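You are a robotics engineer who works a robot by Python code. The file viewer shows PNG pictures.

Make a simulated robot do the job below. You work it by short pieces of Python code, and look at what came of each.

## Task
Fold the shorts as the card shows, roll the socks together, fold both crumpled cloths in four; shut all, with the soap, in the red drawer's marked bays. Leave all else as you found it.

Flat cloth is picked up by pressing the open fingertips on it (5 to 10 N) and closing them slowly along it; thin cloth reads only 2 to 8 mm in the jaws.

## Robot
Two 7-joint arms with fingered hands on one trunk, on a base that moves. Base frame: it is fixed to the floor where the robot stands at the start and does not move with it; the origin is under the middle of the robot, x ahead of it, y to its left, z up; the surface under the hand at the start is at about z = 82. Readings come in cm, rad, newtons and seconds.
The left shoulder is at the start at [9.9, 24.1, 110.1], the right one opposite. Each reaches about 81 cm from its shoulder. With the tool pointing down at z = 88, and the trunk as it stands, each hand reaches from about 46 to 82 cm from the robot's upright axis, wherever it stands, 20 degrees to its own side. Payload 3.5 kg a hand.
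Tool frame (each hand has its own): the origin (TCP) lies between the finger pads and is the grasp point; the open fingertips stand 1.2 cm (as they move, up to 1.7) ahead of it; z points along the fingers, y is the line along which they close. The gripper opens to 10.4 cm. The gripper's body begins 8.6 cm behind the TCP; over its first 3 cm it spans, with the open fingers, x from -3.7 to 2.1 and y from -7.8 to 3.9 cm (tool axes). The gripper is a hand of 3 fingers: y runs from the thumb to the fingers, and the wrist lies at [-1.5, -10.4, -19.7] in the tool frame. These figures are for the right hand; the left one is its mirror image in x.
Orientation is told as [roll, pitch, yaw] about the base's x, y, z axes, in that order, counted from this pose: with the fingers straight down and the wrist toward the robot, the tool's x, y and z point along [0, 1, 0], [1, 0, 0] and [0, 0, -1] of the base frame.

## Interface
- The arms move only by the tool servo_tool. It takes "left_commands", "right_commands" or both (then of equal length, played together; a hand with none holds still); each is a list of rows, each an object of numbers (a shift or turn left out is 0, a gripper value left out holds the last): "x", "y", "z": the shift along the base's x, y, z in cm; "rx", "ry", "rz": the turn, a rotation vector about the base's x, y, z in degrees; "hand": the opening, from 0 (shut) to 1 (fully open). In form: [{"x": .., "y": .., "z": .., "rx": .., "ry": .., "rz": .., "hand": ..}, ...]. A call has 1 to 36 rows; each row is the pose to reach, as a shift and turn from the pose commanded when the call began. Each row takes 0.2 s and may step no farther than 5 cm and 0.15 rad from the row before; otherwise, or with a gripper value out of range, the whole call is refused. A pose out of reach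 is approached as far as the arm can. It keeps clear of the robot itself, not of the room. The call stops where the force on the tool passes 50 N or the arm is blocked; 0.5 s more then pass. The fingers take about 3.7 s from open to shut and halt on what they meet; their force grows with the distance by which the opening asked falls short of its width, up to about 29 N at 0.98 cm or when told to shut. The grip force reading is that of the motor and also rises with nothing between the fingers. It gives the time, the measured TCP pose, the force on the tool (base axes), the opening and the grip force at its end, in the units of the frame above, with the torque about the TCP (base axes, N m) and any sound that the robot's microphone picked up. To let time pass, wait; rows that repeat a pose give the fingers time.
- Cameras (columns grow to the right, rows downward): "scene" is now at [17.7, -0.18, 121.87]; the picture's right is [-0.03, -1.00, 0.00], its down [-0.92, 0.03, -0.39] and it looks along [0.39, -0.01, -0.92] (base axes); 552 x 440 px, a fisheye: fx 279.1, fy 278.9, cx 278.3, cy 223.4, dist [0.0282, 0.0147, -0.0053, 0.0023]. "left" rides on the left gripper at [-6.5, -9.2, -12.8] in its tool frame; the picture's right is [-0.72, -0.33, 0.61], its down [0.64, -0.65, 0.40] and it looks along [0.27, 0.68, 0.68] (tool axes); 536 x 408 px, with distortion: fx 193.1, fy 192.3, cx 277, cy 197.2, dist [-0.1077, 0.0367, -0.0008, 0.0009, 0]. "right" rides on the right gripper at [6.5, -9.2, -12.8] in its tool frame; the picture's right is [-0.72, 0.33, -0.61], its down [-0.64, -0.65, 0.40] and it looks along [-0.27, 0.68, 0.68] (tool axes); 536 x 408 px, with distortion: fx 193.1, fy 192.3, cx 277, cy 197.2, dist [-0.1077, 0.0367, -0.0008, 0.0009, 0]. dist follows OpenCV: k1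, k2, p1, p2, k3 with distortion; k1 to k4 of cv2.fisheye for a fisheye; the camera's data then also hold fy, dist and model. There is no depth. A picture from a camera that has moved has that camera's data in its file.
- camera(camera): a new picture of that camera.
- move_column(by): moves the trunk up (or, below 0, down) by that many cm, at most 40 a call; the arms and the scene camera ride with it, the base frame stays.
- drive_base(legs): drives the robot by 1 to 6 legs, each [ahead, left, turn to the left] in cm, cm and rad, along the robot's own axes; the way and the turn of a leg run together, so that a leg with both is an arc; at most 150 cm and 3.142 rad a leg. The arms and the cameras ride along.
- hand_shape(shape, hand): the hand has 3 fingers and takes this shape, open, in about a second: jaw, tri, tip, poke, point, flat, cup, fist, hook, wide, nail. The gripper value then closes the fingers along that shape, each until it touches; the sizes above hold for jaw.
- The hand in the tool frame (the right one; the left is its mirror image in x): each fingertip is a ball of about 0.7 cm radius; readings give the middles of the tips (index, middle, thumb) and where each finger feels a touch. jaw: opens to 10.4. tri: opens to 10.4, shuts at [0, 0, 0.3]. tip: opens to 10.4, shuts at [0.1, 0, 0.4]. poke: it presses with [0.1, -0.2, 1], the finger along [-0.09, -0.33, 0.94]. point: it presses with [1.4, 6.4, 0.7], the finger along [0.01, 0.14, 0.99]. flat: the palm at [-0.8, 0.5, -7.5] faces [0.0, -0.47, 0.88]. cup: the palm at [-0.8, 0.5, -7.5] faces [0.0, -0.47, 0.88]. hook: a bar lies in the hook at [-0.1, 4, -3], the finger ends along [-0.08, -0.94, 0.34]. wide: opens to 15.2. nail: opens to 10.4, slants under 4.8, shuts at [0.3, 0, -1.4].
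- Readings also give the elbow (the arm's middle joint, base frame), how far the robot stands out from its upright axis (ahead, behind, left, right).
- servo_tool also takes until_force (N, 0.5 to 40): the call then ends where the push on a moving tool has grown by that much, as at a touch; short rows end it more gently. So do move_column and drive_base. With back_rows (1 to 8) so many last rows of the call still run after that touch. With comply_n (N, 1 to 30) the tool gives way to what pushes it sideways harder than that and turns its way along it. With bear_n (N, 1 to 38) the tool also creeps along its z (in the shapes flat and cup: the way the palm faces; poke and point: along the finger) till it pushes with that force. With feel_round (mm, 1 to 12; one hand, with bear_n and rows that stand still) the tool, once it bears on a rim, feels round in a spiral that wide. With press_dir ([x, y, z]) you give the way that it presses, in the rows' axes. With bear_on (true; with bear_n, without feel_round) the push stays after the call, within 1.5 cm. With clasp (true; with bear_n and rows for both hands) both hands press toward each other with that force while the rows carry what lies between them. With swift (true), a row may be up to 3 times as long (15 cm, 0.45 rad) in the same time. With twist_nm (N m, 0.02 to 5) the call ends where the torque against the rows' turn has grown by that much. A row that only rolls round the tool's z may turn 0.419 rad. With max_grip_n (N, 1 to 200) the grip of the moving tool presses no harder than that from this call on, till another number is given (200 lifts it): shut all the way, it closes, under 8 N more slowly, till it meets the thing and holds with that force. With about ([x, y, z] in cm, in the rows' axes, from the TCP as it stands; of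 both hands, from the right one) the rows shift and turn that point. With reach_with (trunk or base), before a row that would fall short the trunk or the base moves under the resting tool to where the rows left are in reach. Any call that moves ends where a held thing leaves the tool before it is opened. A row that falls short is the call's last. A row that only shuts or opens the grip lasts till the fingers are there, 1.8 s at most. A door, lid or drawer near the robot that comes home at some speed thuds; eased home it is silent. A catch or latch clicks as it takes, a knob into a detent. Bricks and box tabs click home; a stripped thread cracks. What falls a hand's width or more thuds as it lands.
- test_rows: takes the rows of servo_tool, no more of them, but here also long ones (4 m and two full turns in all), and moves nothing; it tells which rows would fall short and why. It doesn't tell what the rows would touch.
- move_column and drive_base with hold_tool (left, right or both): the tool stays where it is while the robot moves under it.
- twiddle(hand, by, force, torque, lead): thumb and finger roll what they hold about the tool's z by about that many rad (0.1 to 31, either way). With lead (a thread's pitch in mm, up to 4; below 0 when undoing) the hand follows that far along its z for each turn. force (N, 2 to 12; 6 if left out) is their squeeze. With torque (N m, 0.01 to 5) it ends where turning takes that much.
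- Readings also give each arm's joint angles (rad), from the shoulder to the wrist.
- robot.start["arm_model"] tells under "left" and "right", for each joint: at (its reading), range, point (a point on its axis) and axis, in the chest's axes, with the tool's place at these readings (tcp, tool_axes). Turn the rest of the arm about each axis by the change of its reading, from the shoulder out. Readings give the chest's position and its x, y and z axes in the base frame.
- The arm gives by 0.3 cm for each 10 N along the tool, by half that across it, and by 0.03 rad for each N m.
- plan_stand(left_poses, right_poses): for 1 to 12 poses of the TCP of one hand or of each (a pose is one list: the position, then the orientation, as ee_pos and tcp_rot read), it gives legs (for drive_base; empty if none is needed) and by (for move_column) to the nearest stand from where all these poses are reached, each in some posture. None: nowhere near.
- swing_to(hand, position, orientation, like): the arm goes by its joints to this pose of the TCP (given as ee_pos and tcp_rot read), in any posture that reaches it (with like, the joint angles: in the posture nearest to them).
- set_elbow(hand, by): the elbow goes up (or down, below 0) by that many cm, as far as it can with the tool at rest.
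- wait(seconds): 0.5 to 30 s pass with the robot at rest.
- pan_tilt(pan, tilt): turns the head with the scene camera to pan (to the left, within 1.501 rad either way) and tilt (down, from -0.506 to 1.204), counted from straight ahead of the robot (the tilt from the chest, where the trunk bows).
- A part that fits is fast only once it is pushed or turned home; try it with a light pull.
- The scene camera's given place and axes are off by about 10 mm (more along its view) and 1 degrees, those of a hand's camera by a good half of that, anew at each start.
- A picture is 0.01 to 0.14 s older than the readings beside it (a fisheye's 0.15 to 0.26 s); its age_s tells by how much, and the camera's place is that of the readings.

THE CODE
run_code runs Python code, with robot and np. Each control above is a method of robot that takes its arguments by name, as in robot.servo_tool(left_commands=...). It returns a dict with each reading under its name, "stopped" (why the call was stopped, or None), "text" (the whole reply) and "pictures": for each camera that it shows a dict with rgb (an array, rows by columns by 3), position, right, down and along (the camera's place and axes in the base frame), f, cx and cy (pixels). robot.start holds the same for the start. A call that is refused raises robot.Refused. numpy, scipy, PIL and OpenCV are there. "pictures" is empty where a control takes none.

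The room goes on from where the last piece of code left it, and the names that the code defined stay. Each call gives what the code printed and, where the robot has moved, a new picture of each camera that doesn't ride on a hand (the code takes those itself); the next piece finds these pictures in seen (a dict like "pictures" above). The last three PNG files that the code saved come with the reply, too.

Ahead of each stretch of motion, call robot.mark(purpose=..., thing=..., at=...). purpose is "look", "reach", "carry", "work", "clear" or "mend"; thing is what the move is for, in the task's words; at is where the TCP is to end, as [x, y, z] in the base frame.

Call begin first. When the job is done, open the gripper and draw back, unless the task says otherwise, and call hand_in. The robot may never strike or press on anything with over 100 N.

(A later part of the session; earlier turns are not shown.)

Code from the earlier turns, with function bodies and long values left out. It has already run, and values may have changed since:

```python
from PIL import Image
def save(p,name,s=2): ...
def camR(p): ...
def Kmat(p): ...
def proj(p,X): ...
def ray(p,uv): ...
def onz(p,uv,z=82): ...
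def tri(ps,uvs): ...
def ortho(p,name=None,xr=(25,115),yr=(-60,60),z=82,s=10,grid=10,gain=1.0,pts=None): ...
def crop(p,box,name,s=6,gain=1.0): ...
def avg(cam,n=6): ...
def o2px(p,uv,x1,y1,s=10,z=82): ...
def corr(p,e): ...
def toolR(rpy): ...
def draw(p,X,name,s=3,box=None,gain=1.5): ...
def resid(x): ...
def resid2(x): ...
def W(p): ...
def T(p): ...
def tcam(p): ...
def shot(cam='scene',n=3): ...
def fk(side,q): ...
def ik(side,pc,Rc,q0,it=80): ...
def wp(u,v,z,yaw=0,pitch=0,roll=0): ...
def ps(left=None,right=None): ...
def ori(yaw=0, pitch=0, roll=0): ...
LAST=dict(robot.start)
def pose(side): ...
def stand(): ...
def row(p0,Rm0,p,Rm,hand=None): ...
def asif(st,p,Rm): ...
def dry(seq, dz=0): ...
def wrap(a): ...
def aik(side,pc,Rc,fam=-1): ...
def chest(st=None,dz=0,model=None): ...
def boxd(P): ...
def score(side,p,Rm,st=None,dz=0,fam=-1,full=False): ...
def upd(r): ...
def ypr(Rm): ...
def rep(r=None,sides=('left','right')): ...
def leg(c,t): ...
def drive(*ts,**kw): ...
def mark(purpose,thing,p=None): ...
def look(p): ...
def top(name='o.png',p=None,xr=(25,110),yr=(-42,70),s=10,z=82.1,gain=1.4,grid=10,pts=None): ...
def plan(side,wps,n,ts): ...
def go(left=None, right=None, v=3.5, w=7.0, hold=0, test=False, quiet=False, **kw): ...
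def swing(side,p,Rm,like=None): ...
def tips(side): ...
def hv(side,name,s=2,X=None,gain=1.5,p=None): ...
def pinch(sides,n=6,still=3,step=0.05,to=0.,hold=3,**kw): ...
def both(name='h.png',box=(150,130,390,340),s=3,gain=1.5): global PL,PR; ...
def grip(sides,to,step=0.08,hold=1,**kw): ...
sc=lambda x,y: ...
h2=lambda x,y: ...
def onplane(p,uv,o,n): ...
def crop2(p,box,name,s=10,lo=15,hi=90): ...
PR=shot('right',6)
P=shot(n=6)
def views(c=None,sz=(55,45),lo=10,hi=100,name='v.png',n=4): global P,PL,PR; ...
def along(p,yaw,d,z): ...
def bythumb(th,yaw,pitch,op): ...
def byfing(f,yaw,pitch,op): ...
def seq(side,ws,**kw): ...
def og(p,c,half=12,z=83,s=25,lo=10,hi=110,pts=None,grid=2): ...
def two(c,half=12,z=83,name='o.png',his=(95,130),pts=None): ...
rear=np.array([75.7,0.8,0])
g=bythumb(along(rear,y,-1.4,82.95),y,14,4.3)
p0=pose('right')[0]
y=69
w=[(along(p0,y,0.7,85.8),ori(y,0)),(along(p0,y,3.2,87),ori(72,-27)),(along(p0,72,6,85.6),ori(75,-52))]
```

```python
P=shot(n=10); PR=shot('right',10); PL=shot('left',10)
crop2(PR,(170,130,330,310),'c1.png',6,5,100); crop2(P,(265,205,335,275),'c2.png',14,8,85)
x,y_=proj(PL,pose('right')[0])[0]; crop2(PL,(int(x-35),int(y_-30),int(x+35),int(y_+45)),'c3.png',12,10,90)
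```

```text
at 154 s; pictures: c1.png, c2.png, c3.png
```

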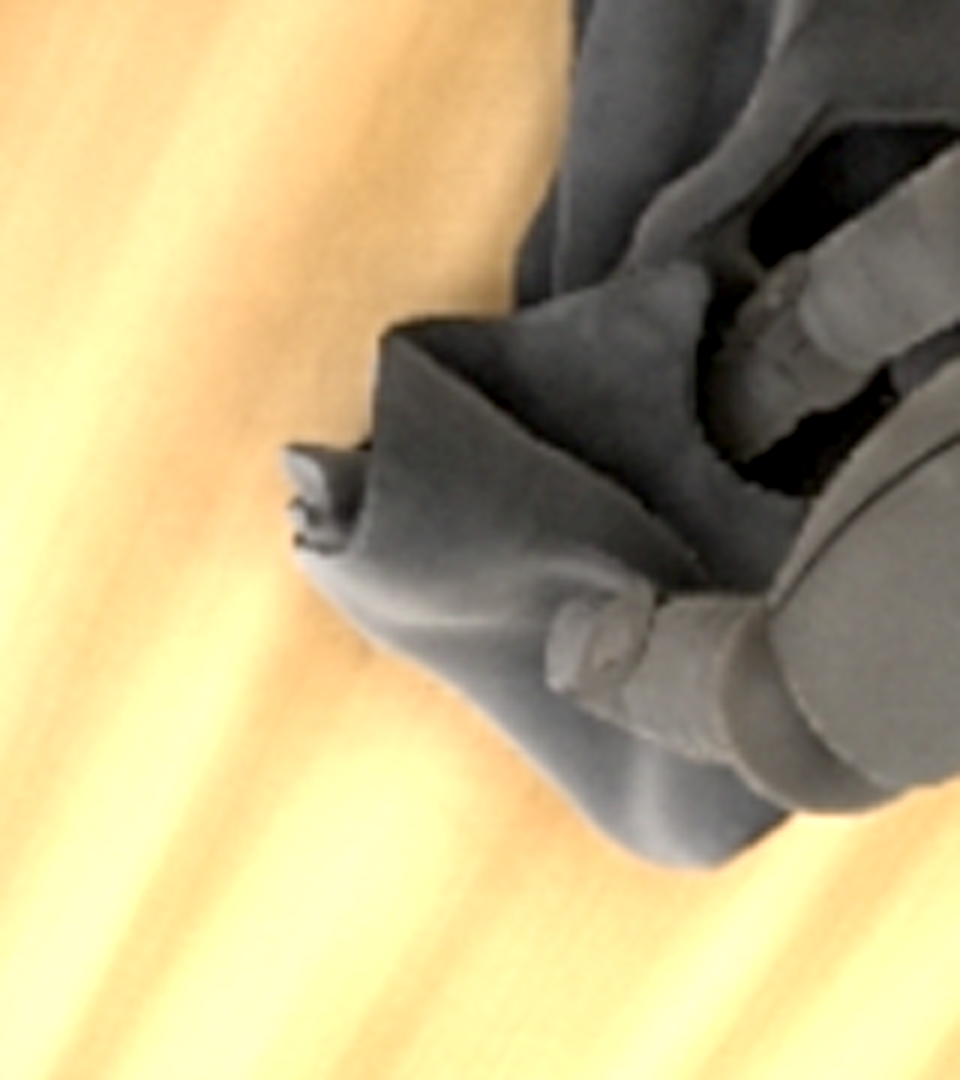

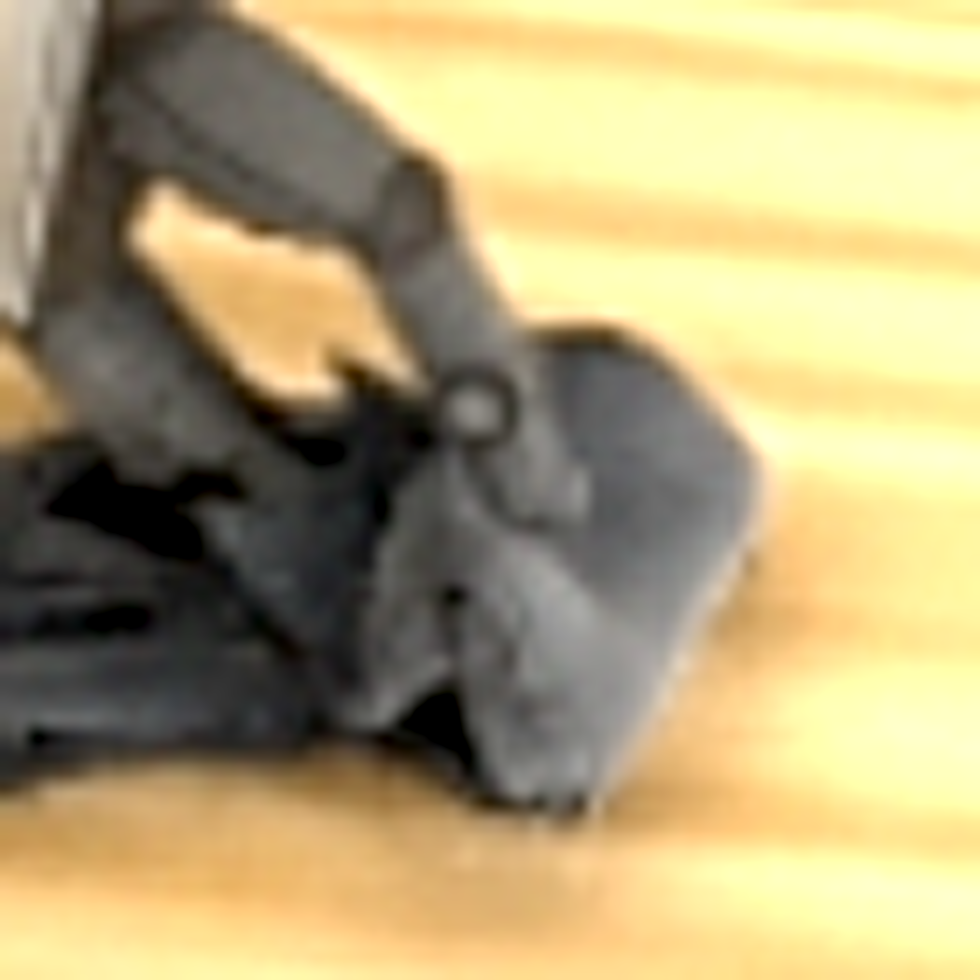

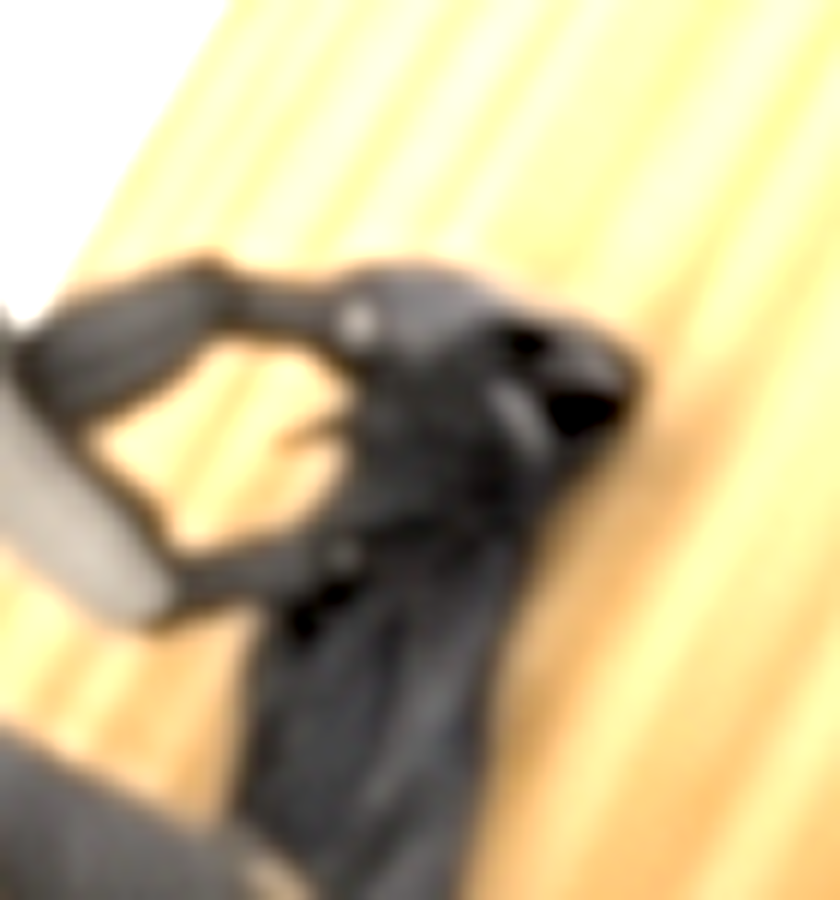

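```python
y=72; p0=pose('right')[0]
mark('mend','the socks',along(p0,y,1,85))
go(right=[(along(p0,y,-2.8,85.2),ori(y,-45))],v=1.0,quiet=True)
th=tips('right')[2]; ws=[]
for op,pt,d,z in [(1.3,-38,0,85.7),(1.8,-30,0,85.7),(2.3,-23,0,85.7),(2.9,-16,0,85.6),(3.5,-10,0,85.4),(4.1,-5,0,85.2),(4.7,0,0,85),(5.3,3,0,84.8),(5.9,5,0,84.6),(6.5,7,0,84.5),(7.1,9,0,84.4),(7.7,12,0,84.4),(7.7,17,0,84.4),(7.7,22,0,84.4)]:
    ws.append(bythumb(along(th,y,d,z),y,pt,op))
seq('right',ws); print(tips('right').round(1)); views(c=th); two((76,8),half=12,z=83.3)
```

```text
t 158.6 stopped: None
  right [78.33  8.6  86.42] (72, 22, 0) F [-0.4 -1.1  0.6] open 7.72 grip 0.0 elb [ 60. -29. 112.] q [ 1.35  1.83 -1.56  1.96  2.37 -0.18 -0.92]
  # right joints allow a turn about the tool's z of: [0.0, -2.967]
[[79.1 12.9 87.8]
 [80.8 12.3 87.8]
 [77.1  4.6 84.4]]
at 159 s; pictures: scene, v.png, o.png
```

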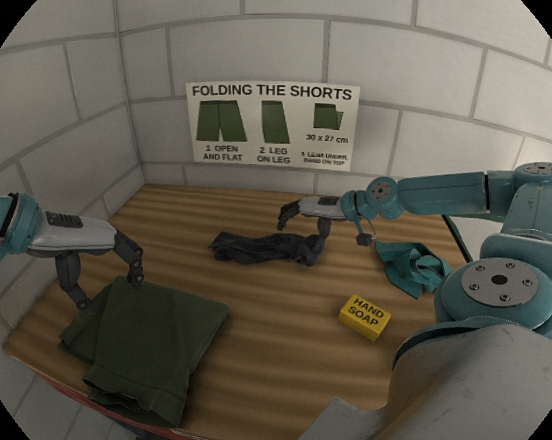

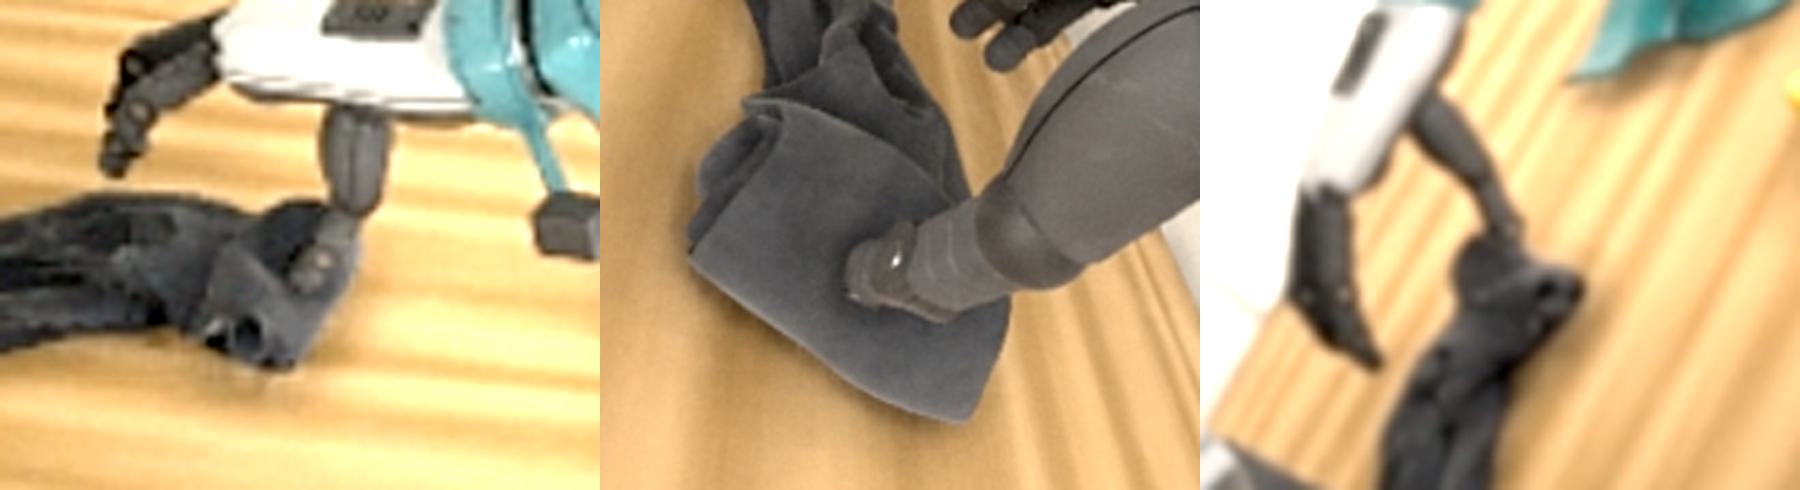

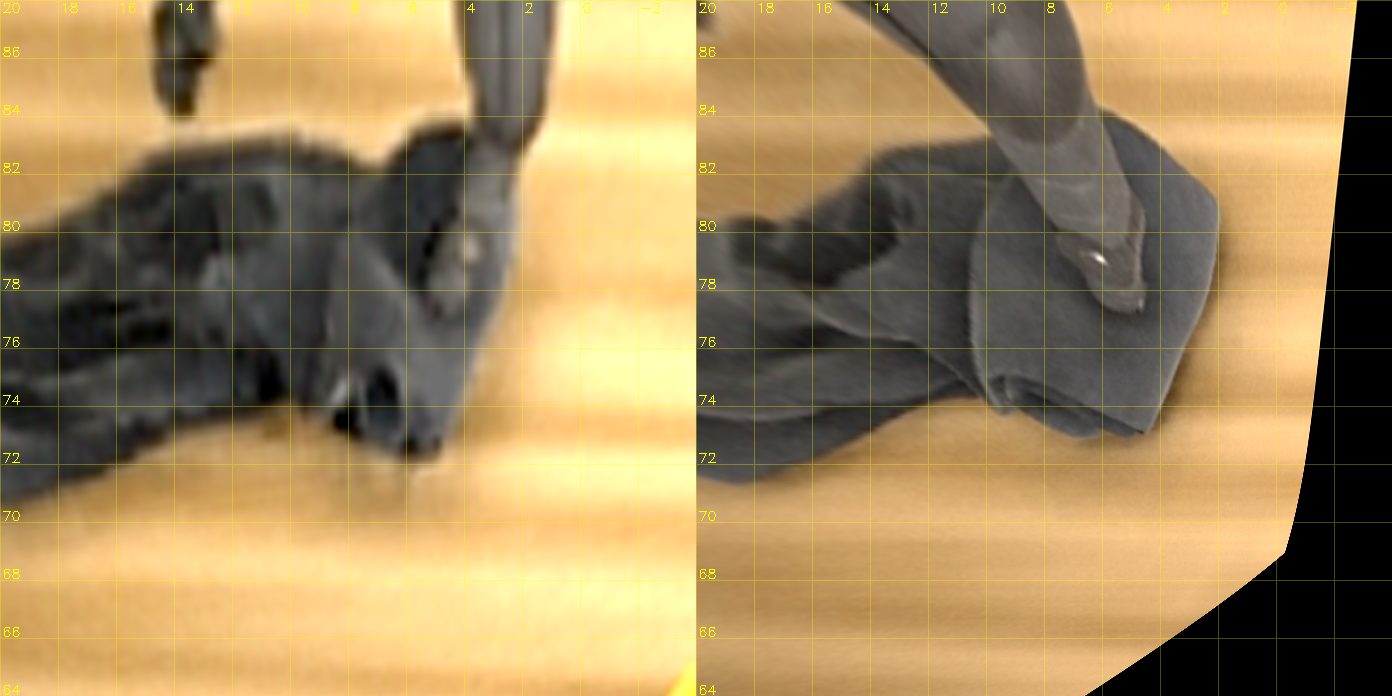

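```python
P=shot(n=16); PR=shot('right',10); PL=shot('left',10)
crop2(PR,(190,130,350,320),'c1.png',6,15,120); crop2(P,(270,220,330,272),'c2.png',18,12,75)
x,y_=proj(PL,(77,7,84))[0]; crop2(PL,(int(x-25),int(y_-22),int(x+25),int(y_+28)),'c3.png',16,15,75)
```

```text
at 159 s; pictures: c1.png, c2.png, c3.png
```

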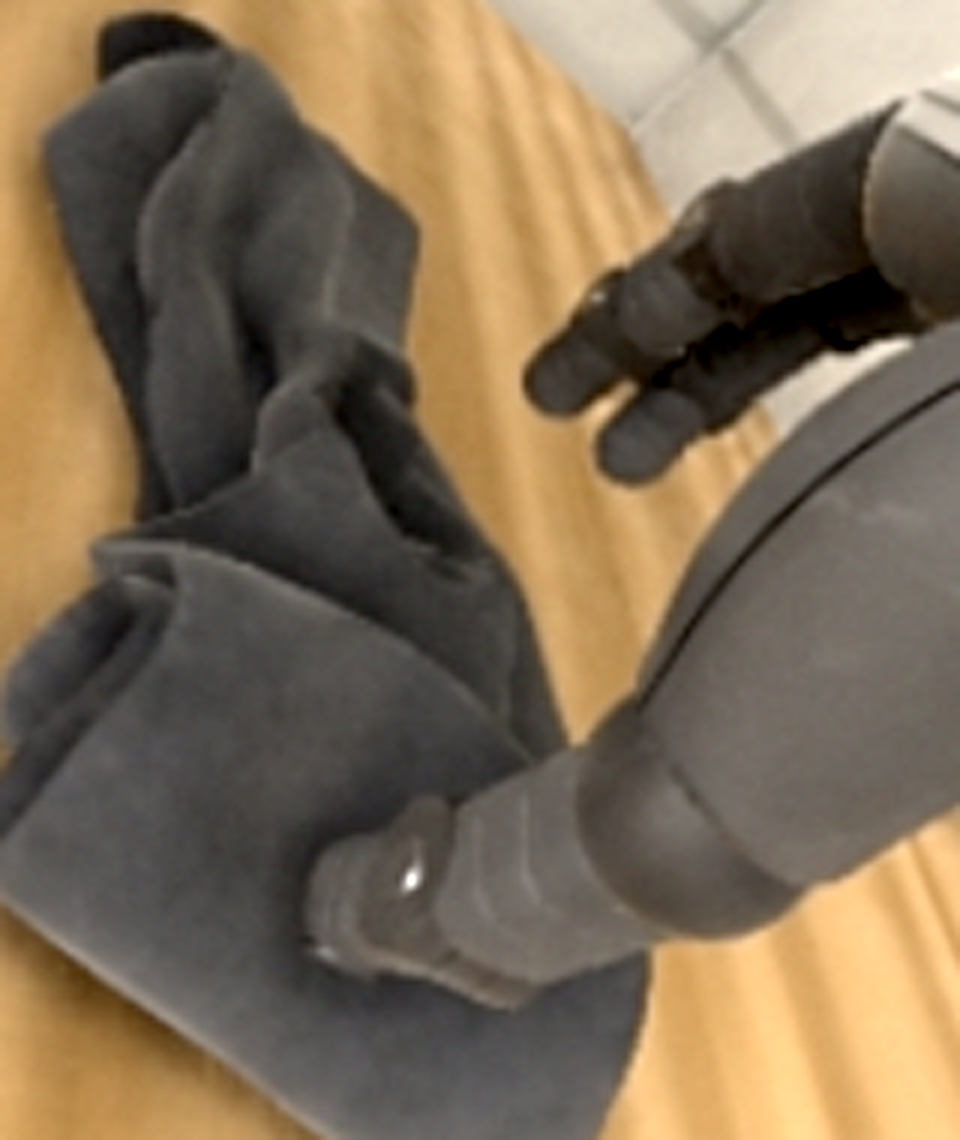

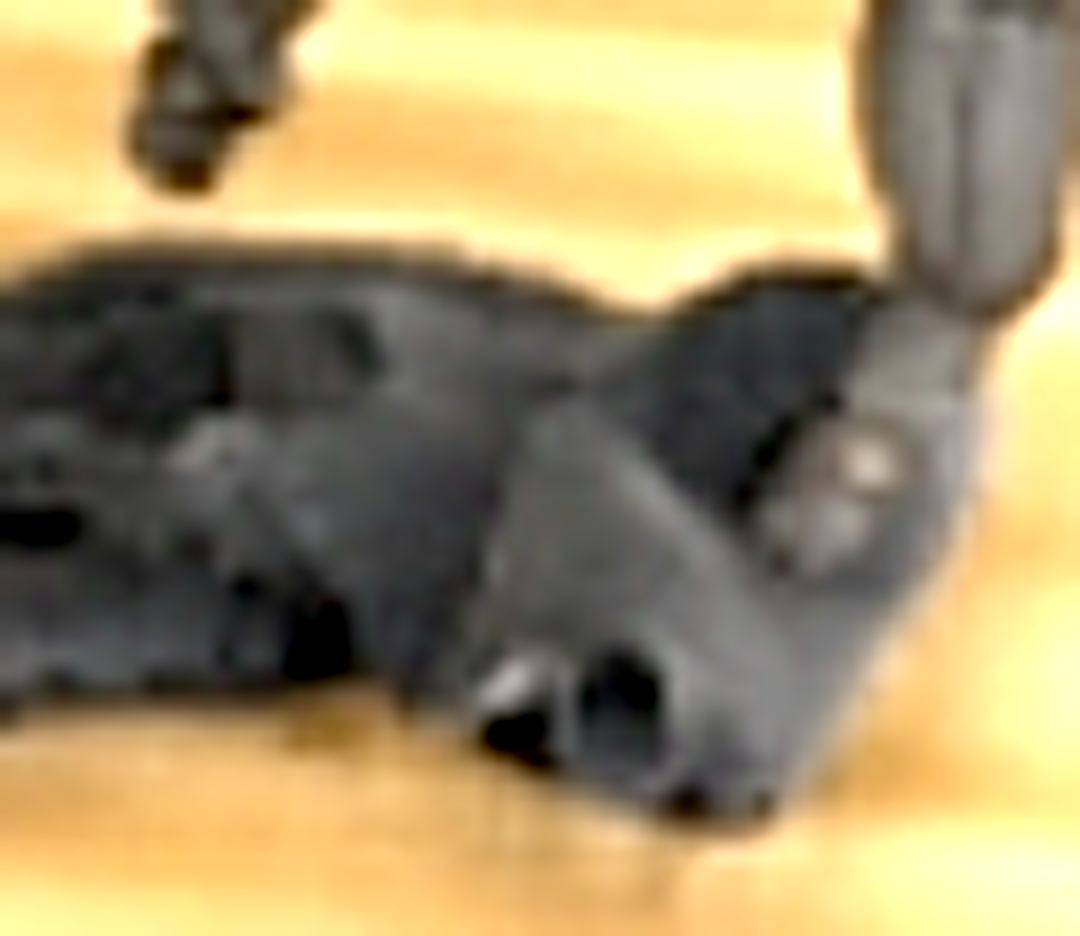

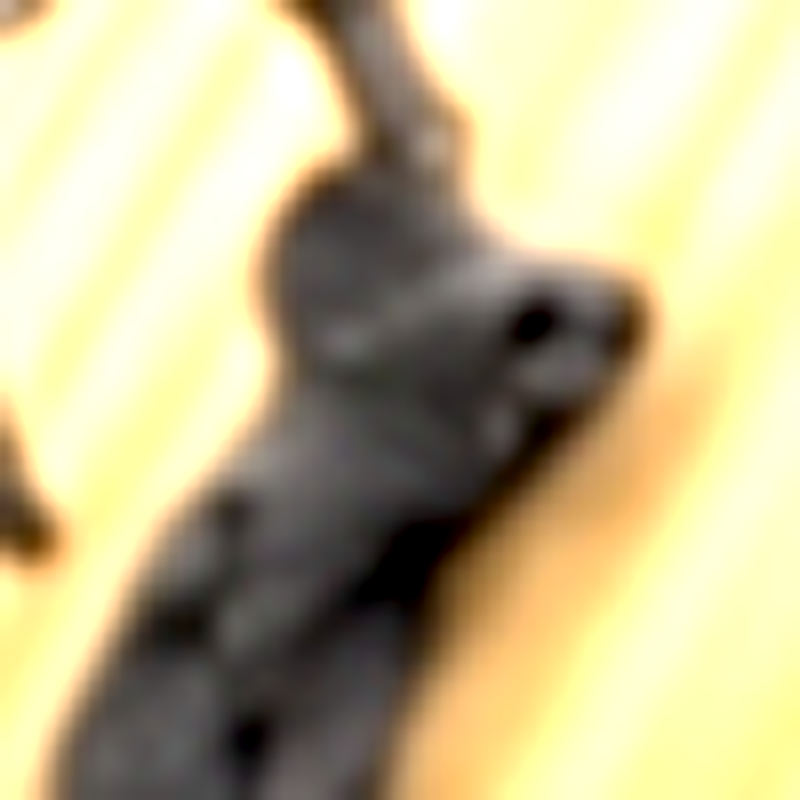

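```python
y=76; rear=np.array([77.5,3.1,0])
g=bythumb(along(rear,y,-1.5,82.9),y,22,5.2)
mark('reach','the socks',g[0])
p0=pose('right')[0]
go(right=[(p0+[0,-.6,2.6],ori(74,22),0.65),(g[0]+[0,0,3.2],g[1],g[2])],v=1.5,hold=2); print(tips('right').round(1))
views(c=(77.5,6,84),n=8); two((77,8),half=12,z=84)
```

```text
t 160.4 stopped: None
  right [77.86  4.58 87.62] (76, 22, 0) F [ 0.5 -1.7  0.1] open 5.15 grip 0.0 elb [ 58. -32. 112.] q [ 1.56  1.94 -1.71  1.93  2.52 -0.38 -1.16]
  # left_mean force: [0.4, 0.32, 0.07] | right_mean force: [-0.08, -1.24, 0.54] | right joints allow a turn about the tool's z of: [1.047, -2.793]
[[78.1  7.8 88.5]
 [79.7  7.4 88.5]
 [77.1  1.7 86.1]]
at 160 s; pictures: scene, v.png, o.png
```

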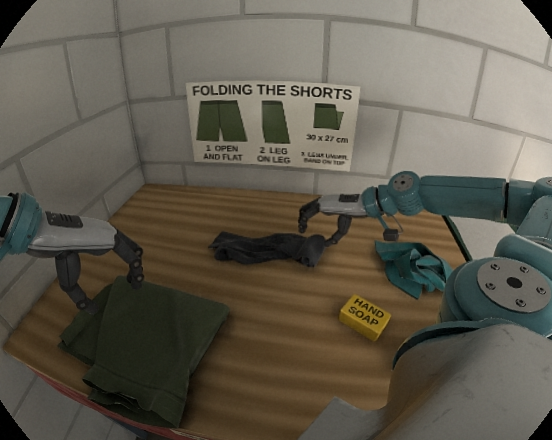

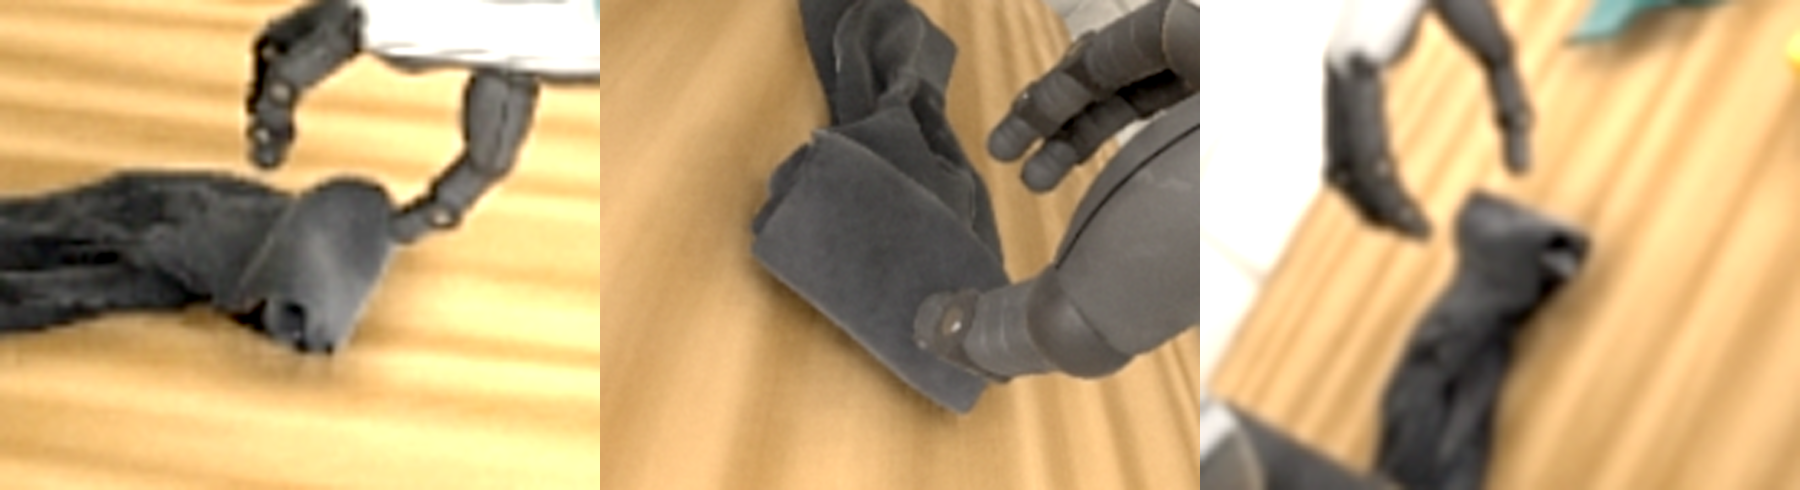

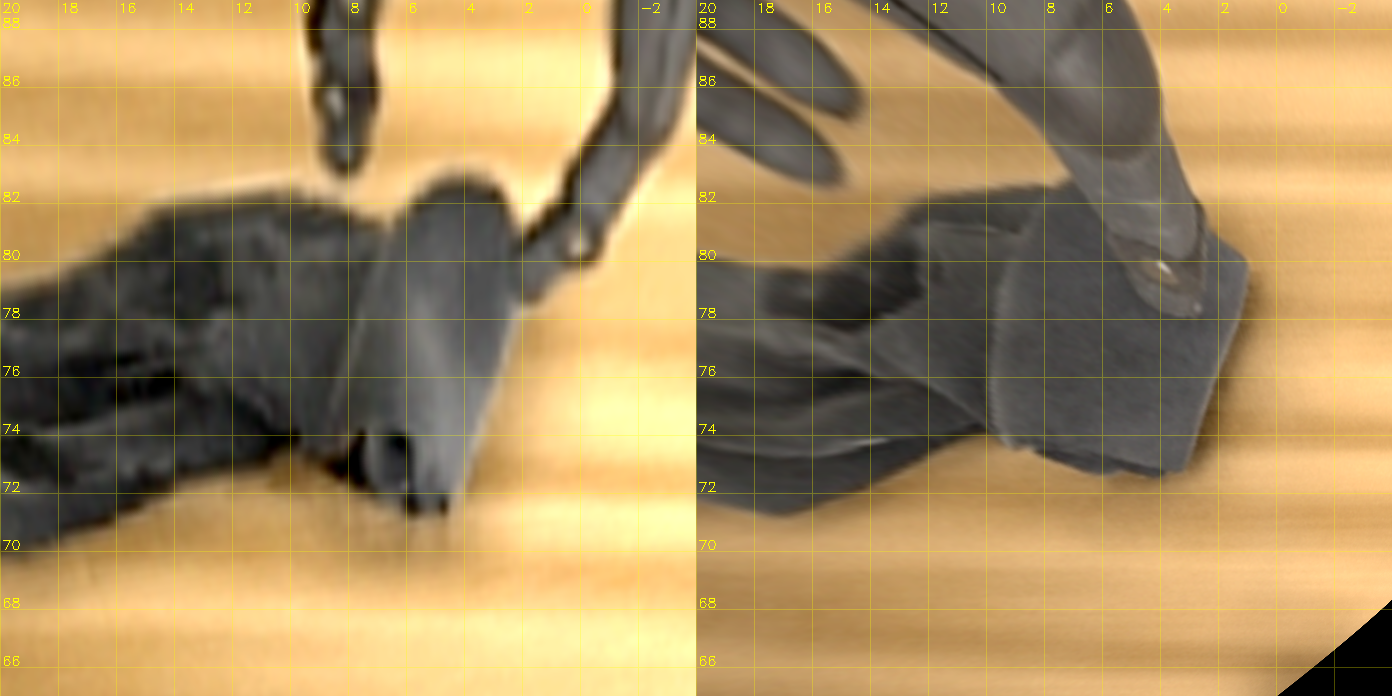

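```python
y=76; g=bythumb(along(rear,y,-1.5,82.85),y,20,5.6)
go(right=[g],v=1.2,quiet=True); print(tips('right').round(1))
r=grip(('right',),0.16,step=0.06,hold=2,max_grip_n=8); rep(r,('right',)); print(tips('right').round(1))
views(n=6)
```

```text
[[78.2  8.3 85.3]
 [79.9  7.9 85.2]
 [77.2  1.6 83. ]]
t 164.0 stopped: None
  right [77.95  4.76 84.34] (76, 20, 0) F [ 0.1 -1.1  0.7] open 1.65 grip 4.3 elb [ 59. -31. 111.] q [ 1.58  1.88 -1.8   1.89  2.53 -0.34 -1.21]
  # left_mean force: [0.43, 0.3, 0.05] | right_mean force: [-0.04, -1.08, 0.89] | right joints allow a turn about the tool's z of: [0.873, -2.793]
[[77.6  6.1 84.5]
 [79.3  5.9 84.5]
 [77.6  3.9 84. ]]
at 165 s; pictures: scene, v.png
```

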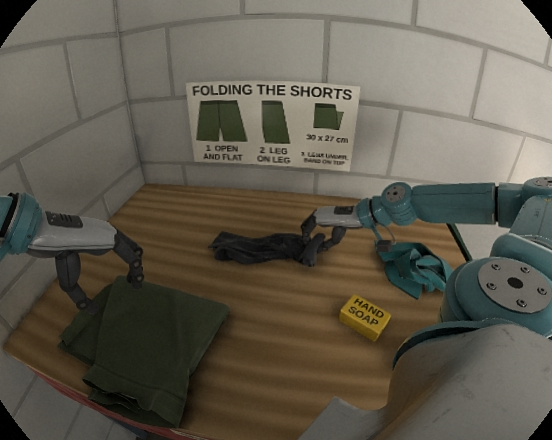

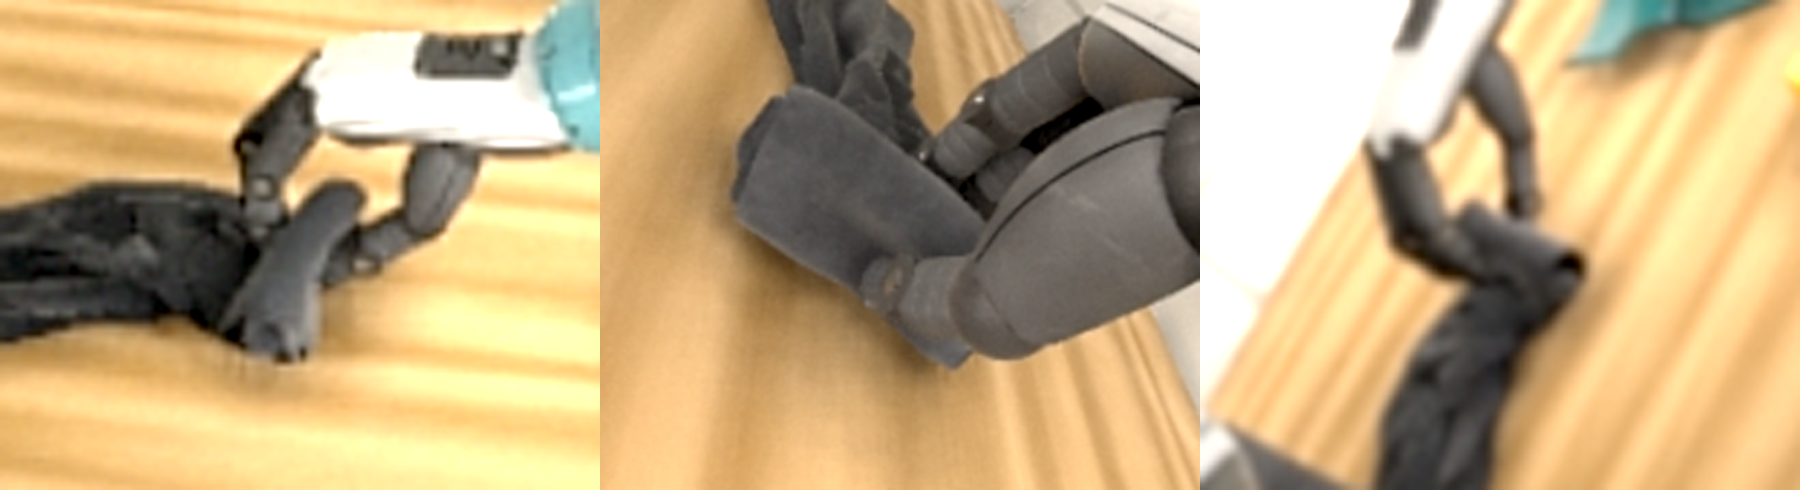

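```python
p0=pose('right')[0]; y=78
w=[(along(p0,y,0.8,85.6),ori(78,0)),(along(p0,y,2.4,86.2),ori(81,-27)),(along(p0,82,4.2,85.8),ori(85,-53))]
mark('work','the socks',w[-1][0])
if go(right=w,test=True):
    go(right=w,v=1.5,w=7,hold=1); views(n=6); print(tips('right').round(1))
```

```text
11 rows: every row is in reach
t 167.8 stopped: None
  right [78.48  8.93 85.87] (84, -53, 0) F [-0.5  0.6  0. ] open 1.54 grip 1.0 elb [ 68.  -7. 105.] q [ 1.43  0.96 -1.13  1.25  1.25 -1.91 -0.29]
  # right joints allow a turn about the tool's z of: [2.094, -0.698]
[[77.9  9.5 84.5]
 [79.6  9.4 84.7]
 [78.3  8.  86.8]]
at 168 s; pictures: scene, v.png
```

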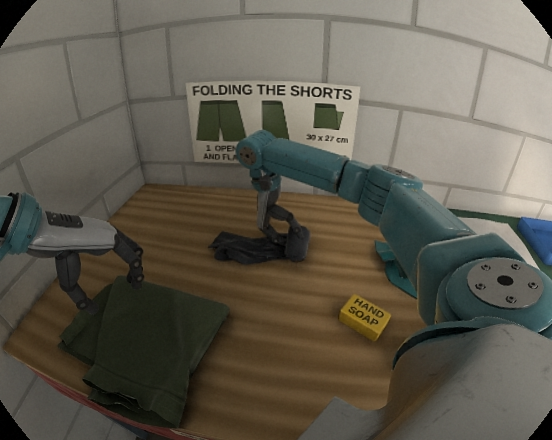

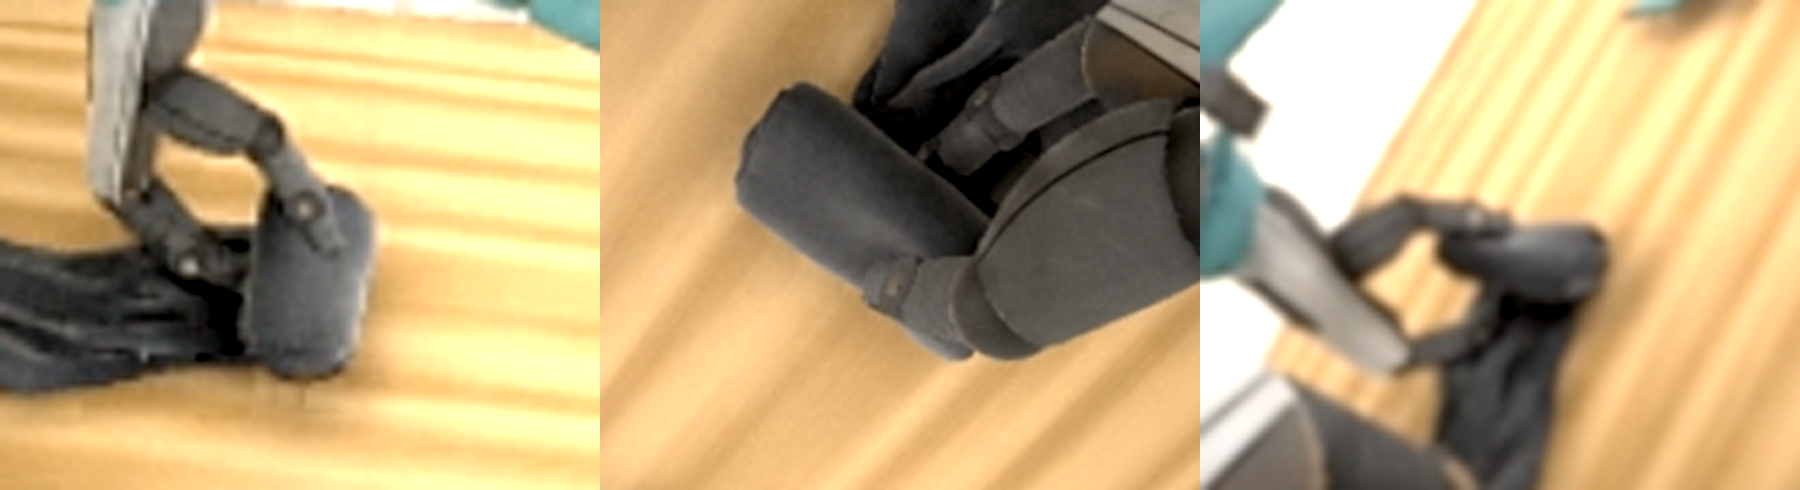

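```python
th=tips('right')[2]; y=86; ws=[]
for op,pt,d,z in [(1.9,-45,0.1,86.8),(2.4,-37,.3,86.8),(2.9,-29,.6,86.8),(3.4,-21,1.0,86.7),(3.9,-13,1.4,86.6),(4.4,-6,1.9,86.4),(4.9,0,2.4,86.2),(5.4,6,2.9,86.1),(5.9,12,3.4,86.0),(6.0,16,3.9,86.0),(6,18,4.2,86.0)]:
    ws.append(bythumb(along(th,y,d,z),y,pt,op))
seq('right',ws); print(tips('right').round(1))
p0=pose('right')[0]
go(right=[(along(p0,y,-1,p0[2]+2.2),),(along(p0,y,-4.5,p0[2]+2.2),ori(y,20))],v=1.5,hold=1,quiet=True); print(tips('right').round(1))
views(c=(78,11,84),n=8); two((77,15),half=14,z=84.2)
```

```text
t 170.6 stopped: None
  right [78.85 15.62 87.4 ] (86, 18, 0) F [-0.3 -1.6 -0.1] open 5.92 grip 0.1 elb [ 65. -24. 110.] q [ 0.87  1.57 -0.89  1.72  2.22 -0.51 -0.86]
  # right joints allow a turn about the tool's z of: [0.175, -2.618]
[[78.5 19.2 88.2]
 [80.1 19.3 88.2]
 [78.6 12.1 86. ]]
[[78.2 14.7 90.4]
 [79.9 14.8 90.5]
 [78.3  7.7 88. ]]
at 172 s; pictures: scene, v.png, o.png
```

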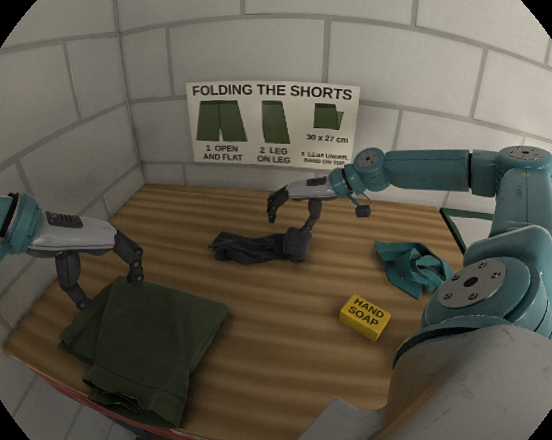

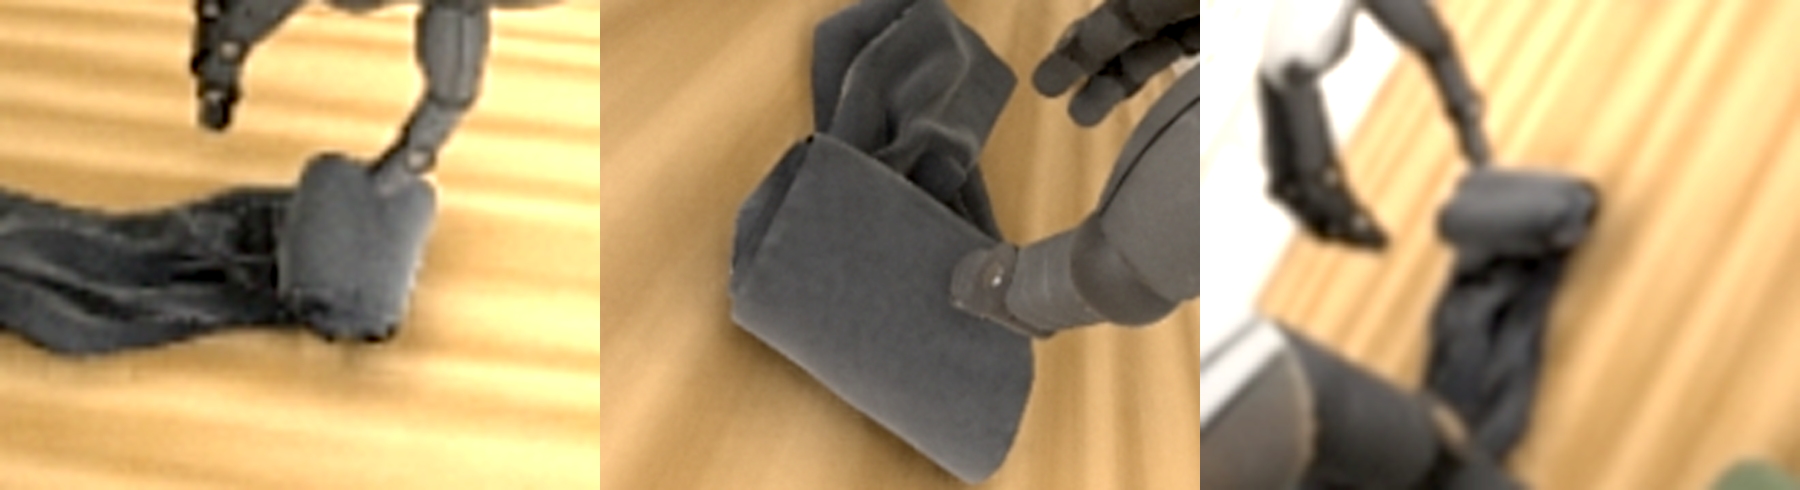

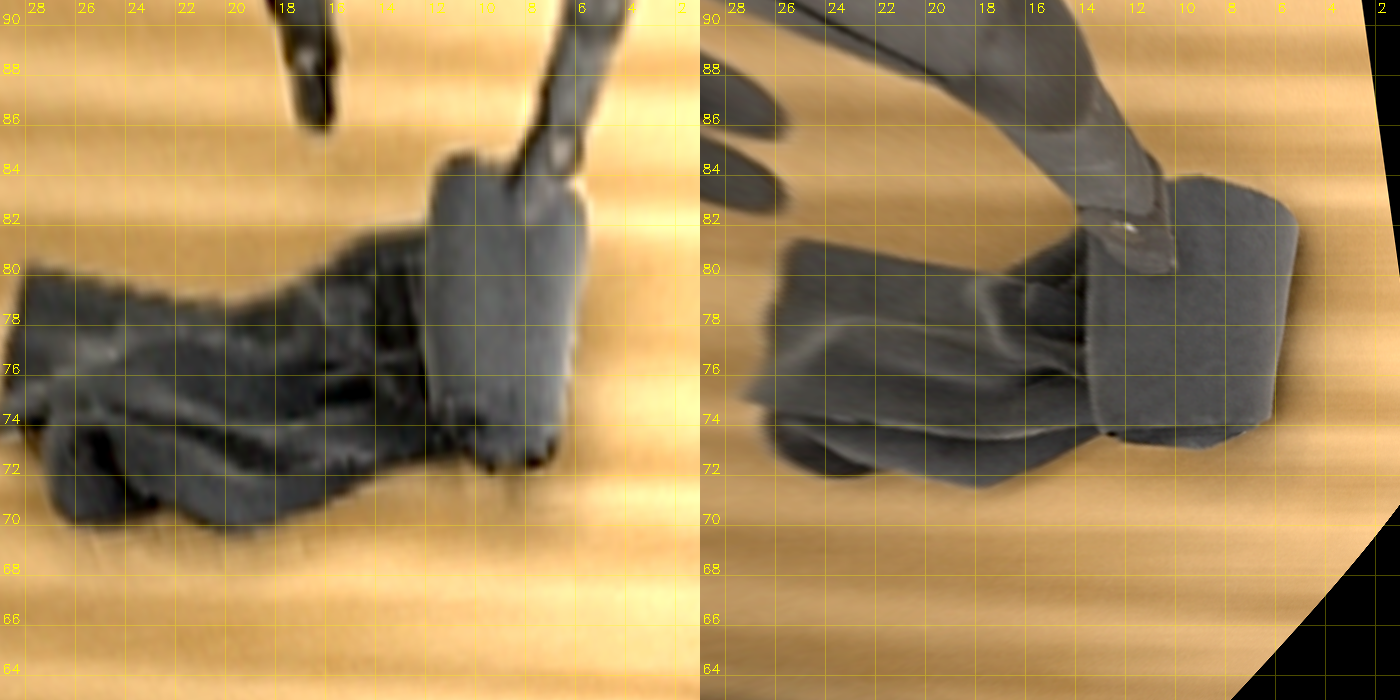

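```python
def stroke(c,yaw,r,dent=1.0,a0=-55,a1=65,n=8,pitch=20,op=5.9,zc=None,yaw1=None):
    ws=[]; zc=82+r*.95 if zc is None else zc; rho=r-dent+.7
    for i,a in enumerate(np.radians(np.linspace(a0,a1,n))):
        yy=yaw if yaw1 is None else yaw+(yaw1-yaw)*i/(n-1)
        ws.append(bythumb(along(c,(yaw+yy)/2,r*(a-np.radians(a0))+rho*np.sin(a),zc+rho*np.cos(a)),yy,pitch,op))
    return ws
c=np.array([77.8,9.3,0]); ws=stroke(c,90,2.55,dent=1.2,yaw1=96)
mark('work','the socks',ws[-1][0])
go(right=[(ws[0][0]+[0,-1,0.3],)+ws[0][1:]],v=1.5,quiet=True)
seq('right',ws+[ws[-1]]); print(tips('right').round(1))
views(c=(77.5,14,84),n=8); two((77,17),half=14,z=84.2)
```

```text
t 175.5 stopped: None
  right [77.04 19.89 86.8 ] (96, 20, 0) F [-0.1 -1.5  0.1] open 5.92 grip 0.1 elb [ 66. -20. 106.] q [ 1.01  1.4  -0.95  1.61  2.22 -0.66 -0.98]
  # right joints allow a turn about the tool's z of: [0.175, -2.443]
[[76.1 23.4 87.7]
 [77.7 23.7 87.7]
 [77.4 16.4 85.3]]
at 178 s; pictures: scene, v.png, o.png
```

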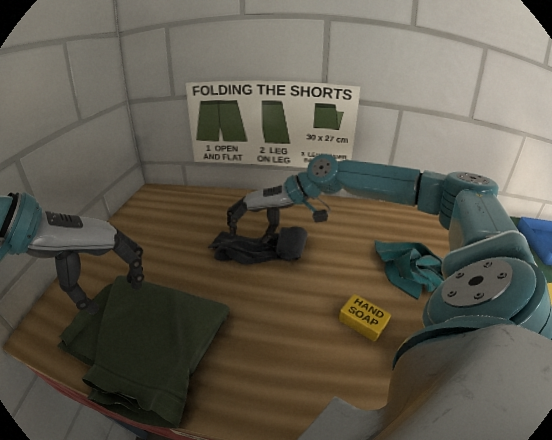

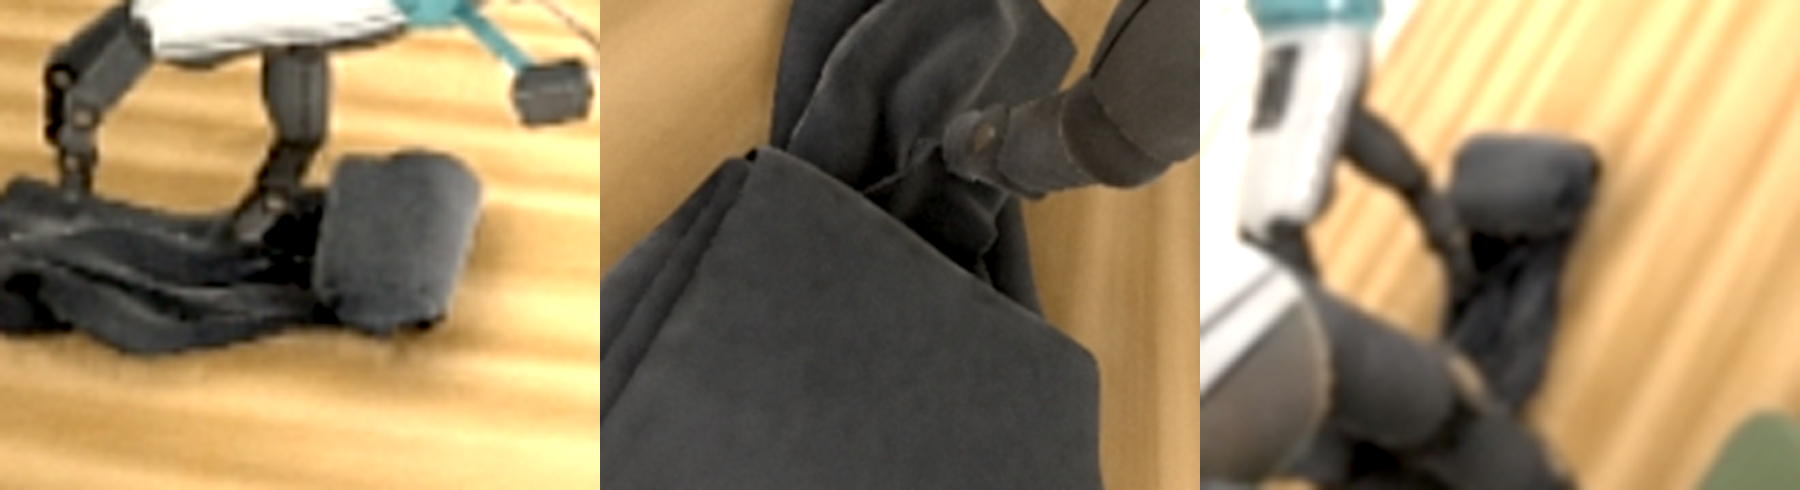

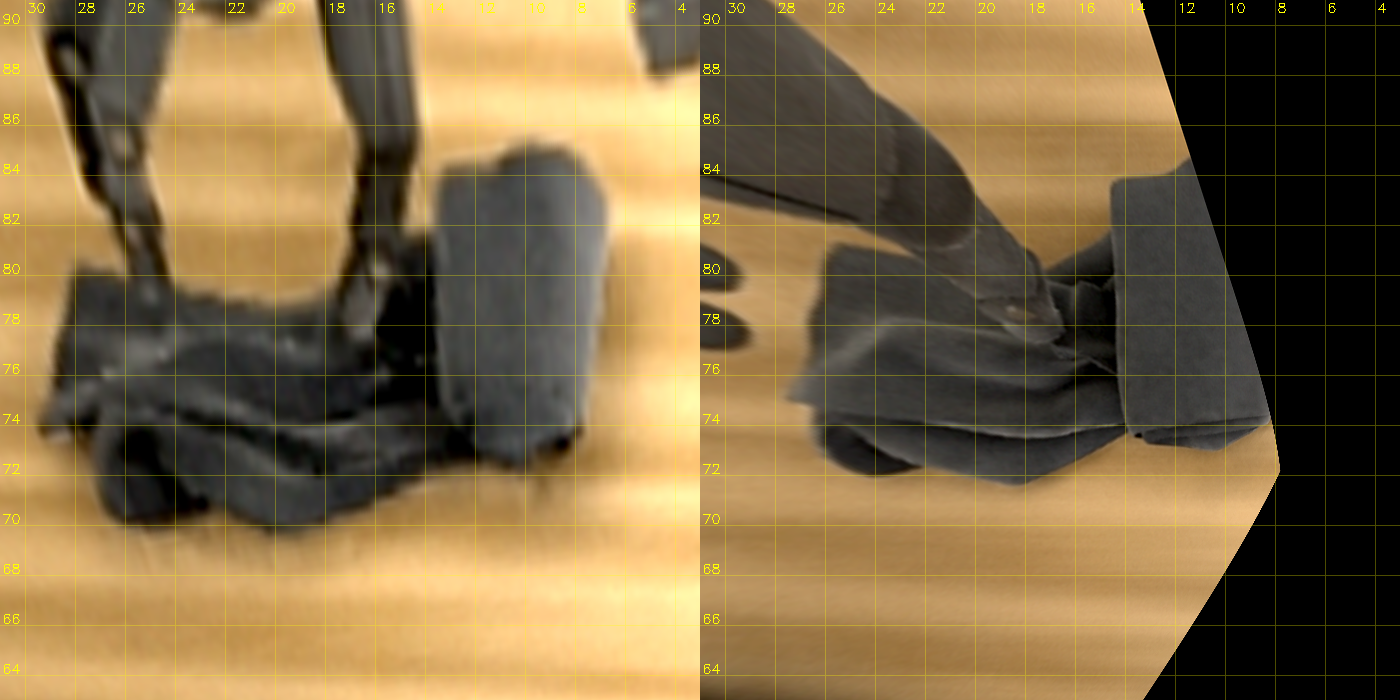

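```python
def cycle(rear,y,y1,D,adv,pt0=28,pt1=-54,close=0.17,zend=86.0,show=True):
    rear=np.array([rear[0],rear[1],0.]); op=D+1.0
    g=bythumb(along(rear,y,-1.1,82.9),y,pt0,op)
    mark('reach','the socks',g[0]); p0=pose('right')[0]; zt=g[0][2]+D*.9+.5
    w=[((p0[0],p0[1],max(zt,p0[2]+1)),ori(y,pt0-4),g[2]),(along(g[0],y,-.6,zt),g[1],g[2]),(along(g[0],y,-.5,g[0][2]+1.5),),g]
    if not go(right=w,test=True): return
    go(right=w,v=2.5,quiet=True)
    r=grip(('right',),close,step=0.1,hold=1,max_grip_n=8); print('grip',LAST['right_opening'],LAST['right_finger_force'])
    p0=pose('right')[0]; ym=(y+y1)/2
    w=[(along(p0,y,adv*.2,p0[2]+1.2),ori(y+(y1-y)*.3,pt0+(pt1-pt0)*.3)),(along(p0,ym,adv*.57,zend+.8),ori(y+(y1-y)*.65,pt0+(pt1-pt0)*.65)),(along(p0,ym,adv,zend),ori(y1,pt1))]
    mark('work','the socks',w[-1][0])
    if not go(right=w,test=True): return
    go(right=w,v=1.5,w=7.5,hold=1,quiet=True); print(tips('right').round(1),LAST['right_opening'])
    return True
def letgo(y,op1=6.5,push=3.5,zt=None,back=4.5):
    th=tips('right')[2]; op0=max(LAST['right_opening'],1.4); ws=[]; zt=th[2]-.7 if zt is None else zt
    pts=[-46,-38,-30,-22,-14,-7,0,6,12,16,19]
    for i,pt in enumerate(pts):
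        f=(i+1)/len(pts); ws.append(bythumb(along(th,y,push*f**1.4,th[2]+(zt-th[2])*f**2),y,pt,min(op1,op0+.52*(i+1))))
    seq('right',ws)
if cycle((78,7.7),88,96,5.8,5.5):
    views(n=4,name='v0.png'); letgo(97); c=tips('right')[2]; views(c=c,n=6); two((77,19),half=14,z=84.5)
```

```text
8 rows: every row is in reach
grip 2.46 8.0
13 rows: every row is in reach
[[77.1 16.1 84.4]
 [78.9 16.1 84.7]
 [77.9 14.3 87. ]] 1.61
t 188.7 stopped: None
  right [77.13 21.43 87.94] (97, 19, 0) F [-0.3 -1.5  0.5] open 6.56 grip 0.0 elb [ 67. -18. 108.] q [ 1.51  1.38 -1.48  1.58  2.3  -0.64 -0.99]
  # right joints allow a turn about the tool's z of: [0.175, -2.269]
at 190 s; pictures: scene, v0.png, v.png, o.png
```

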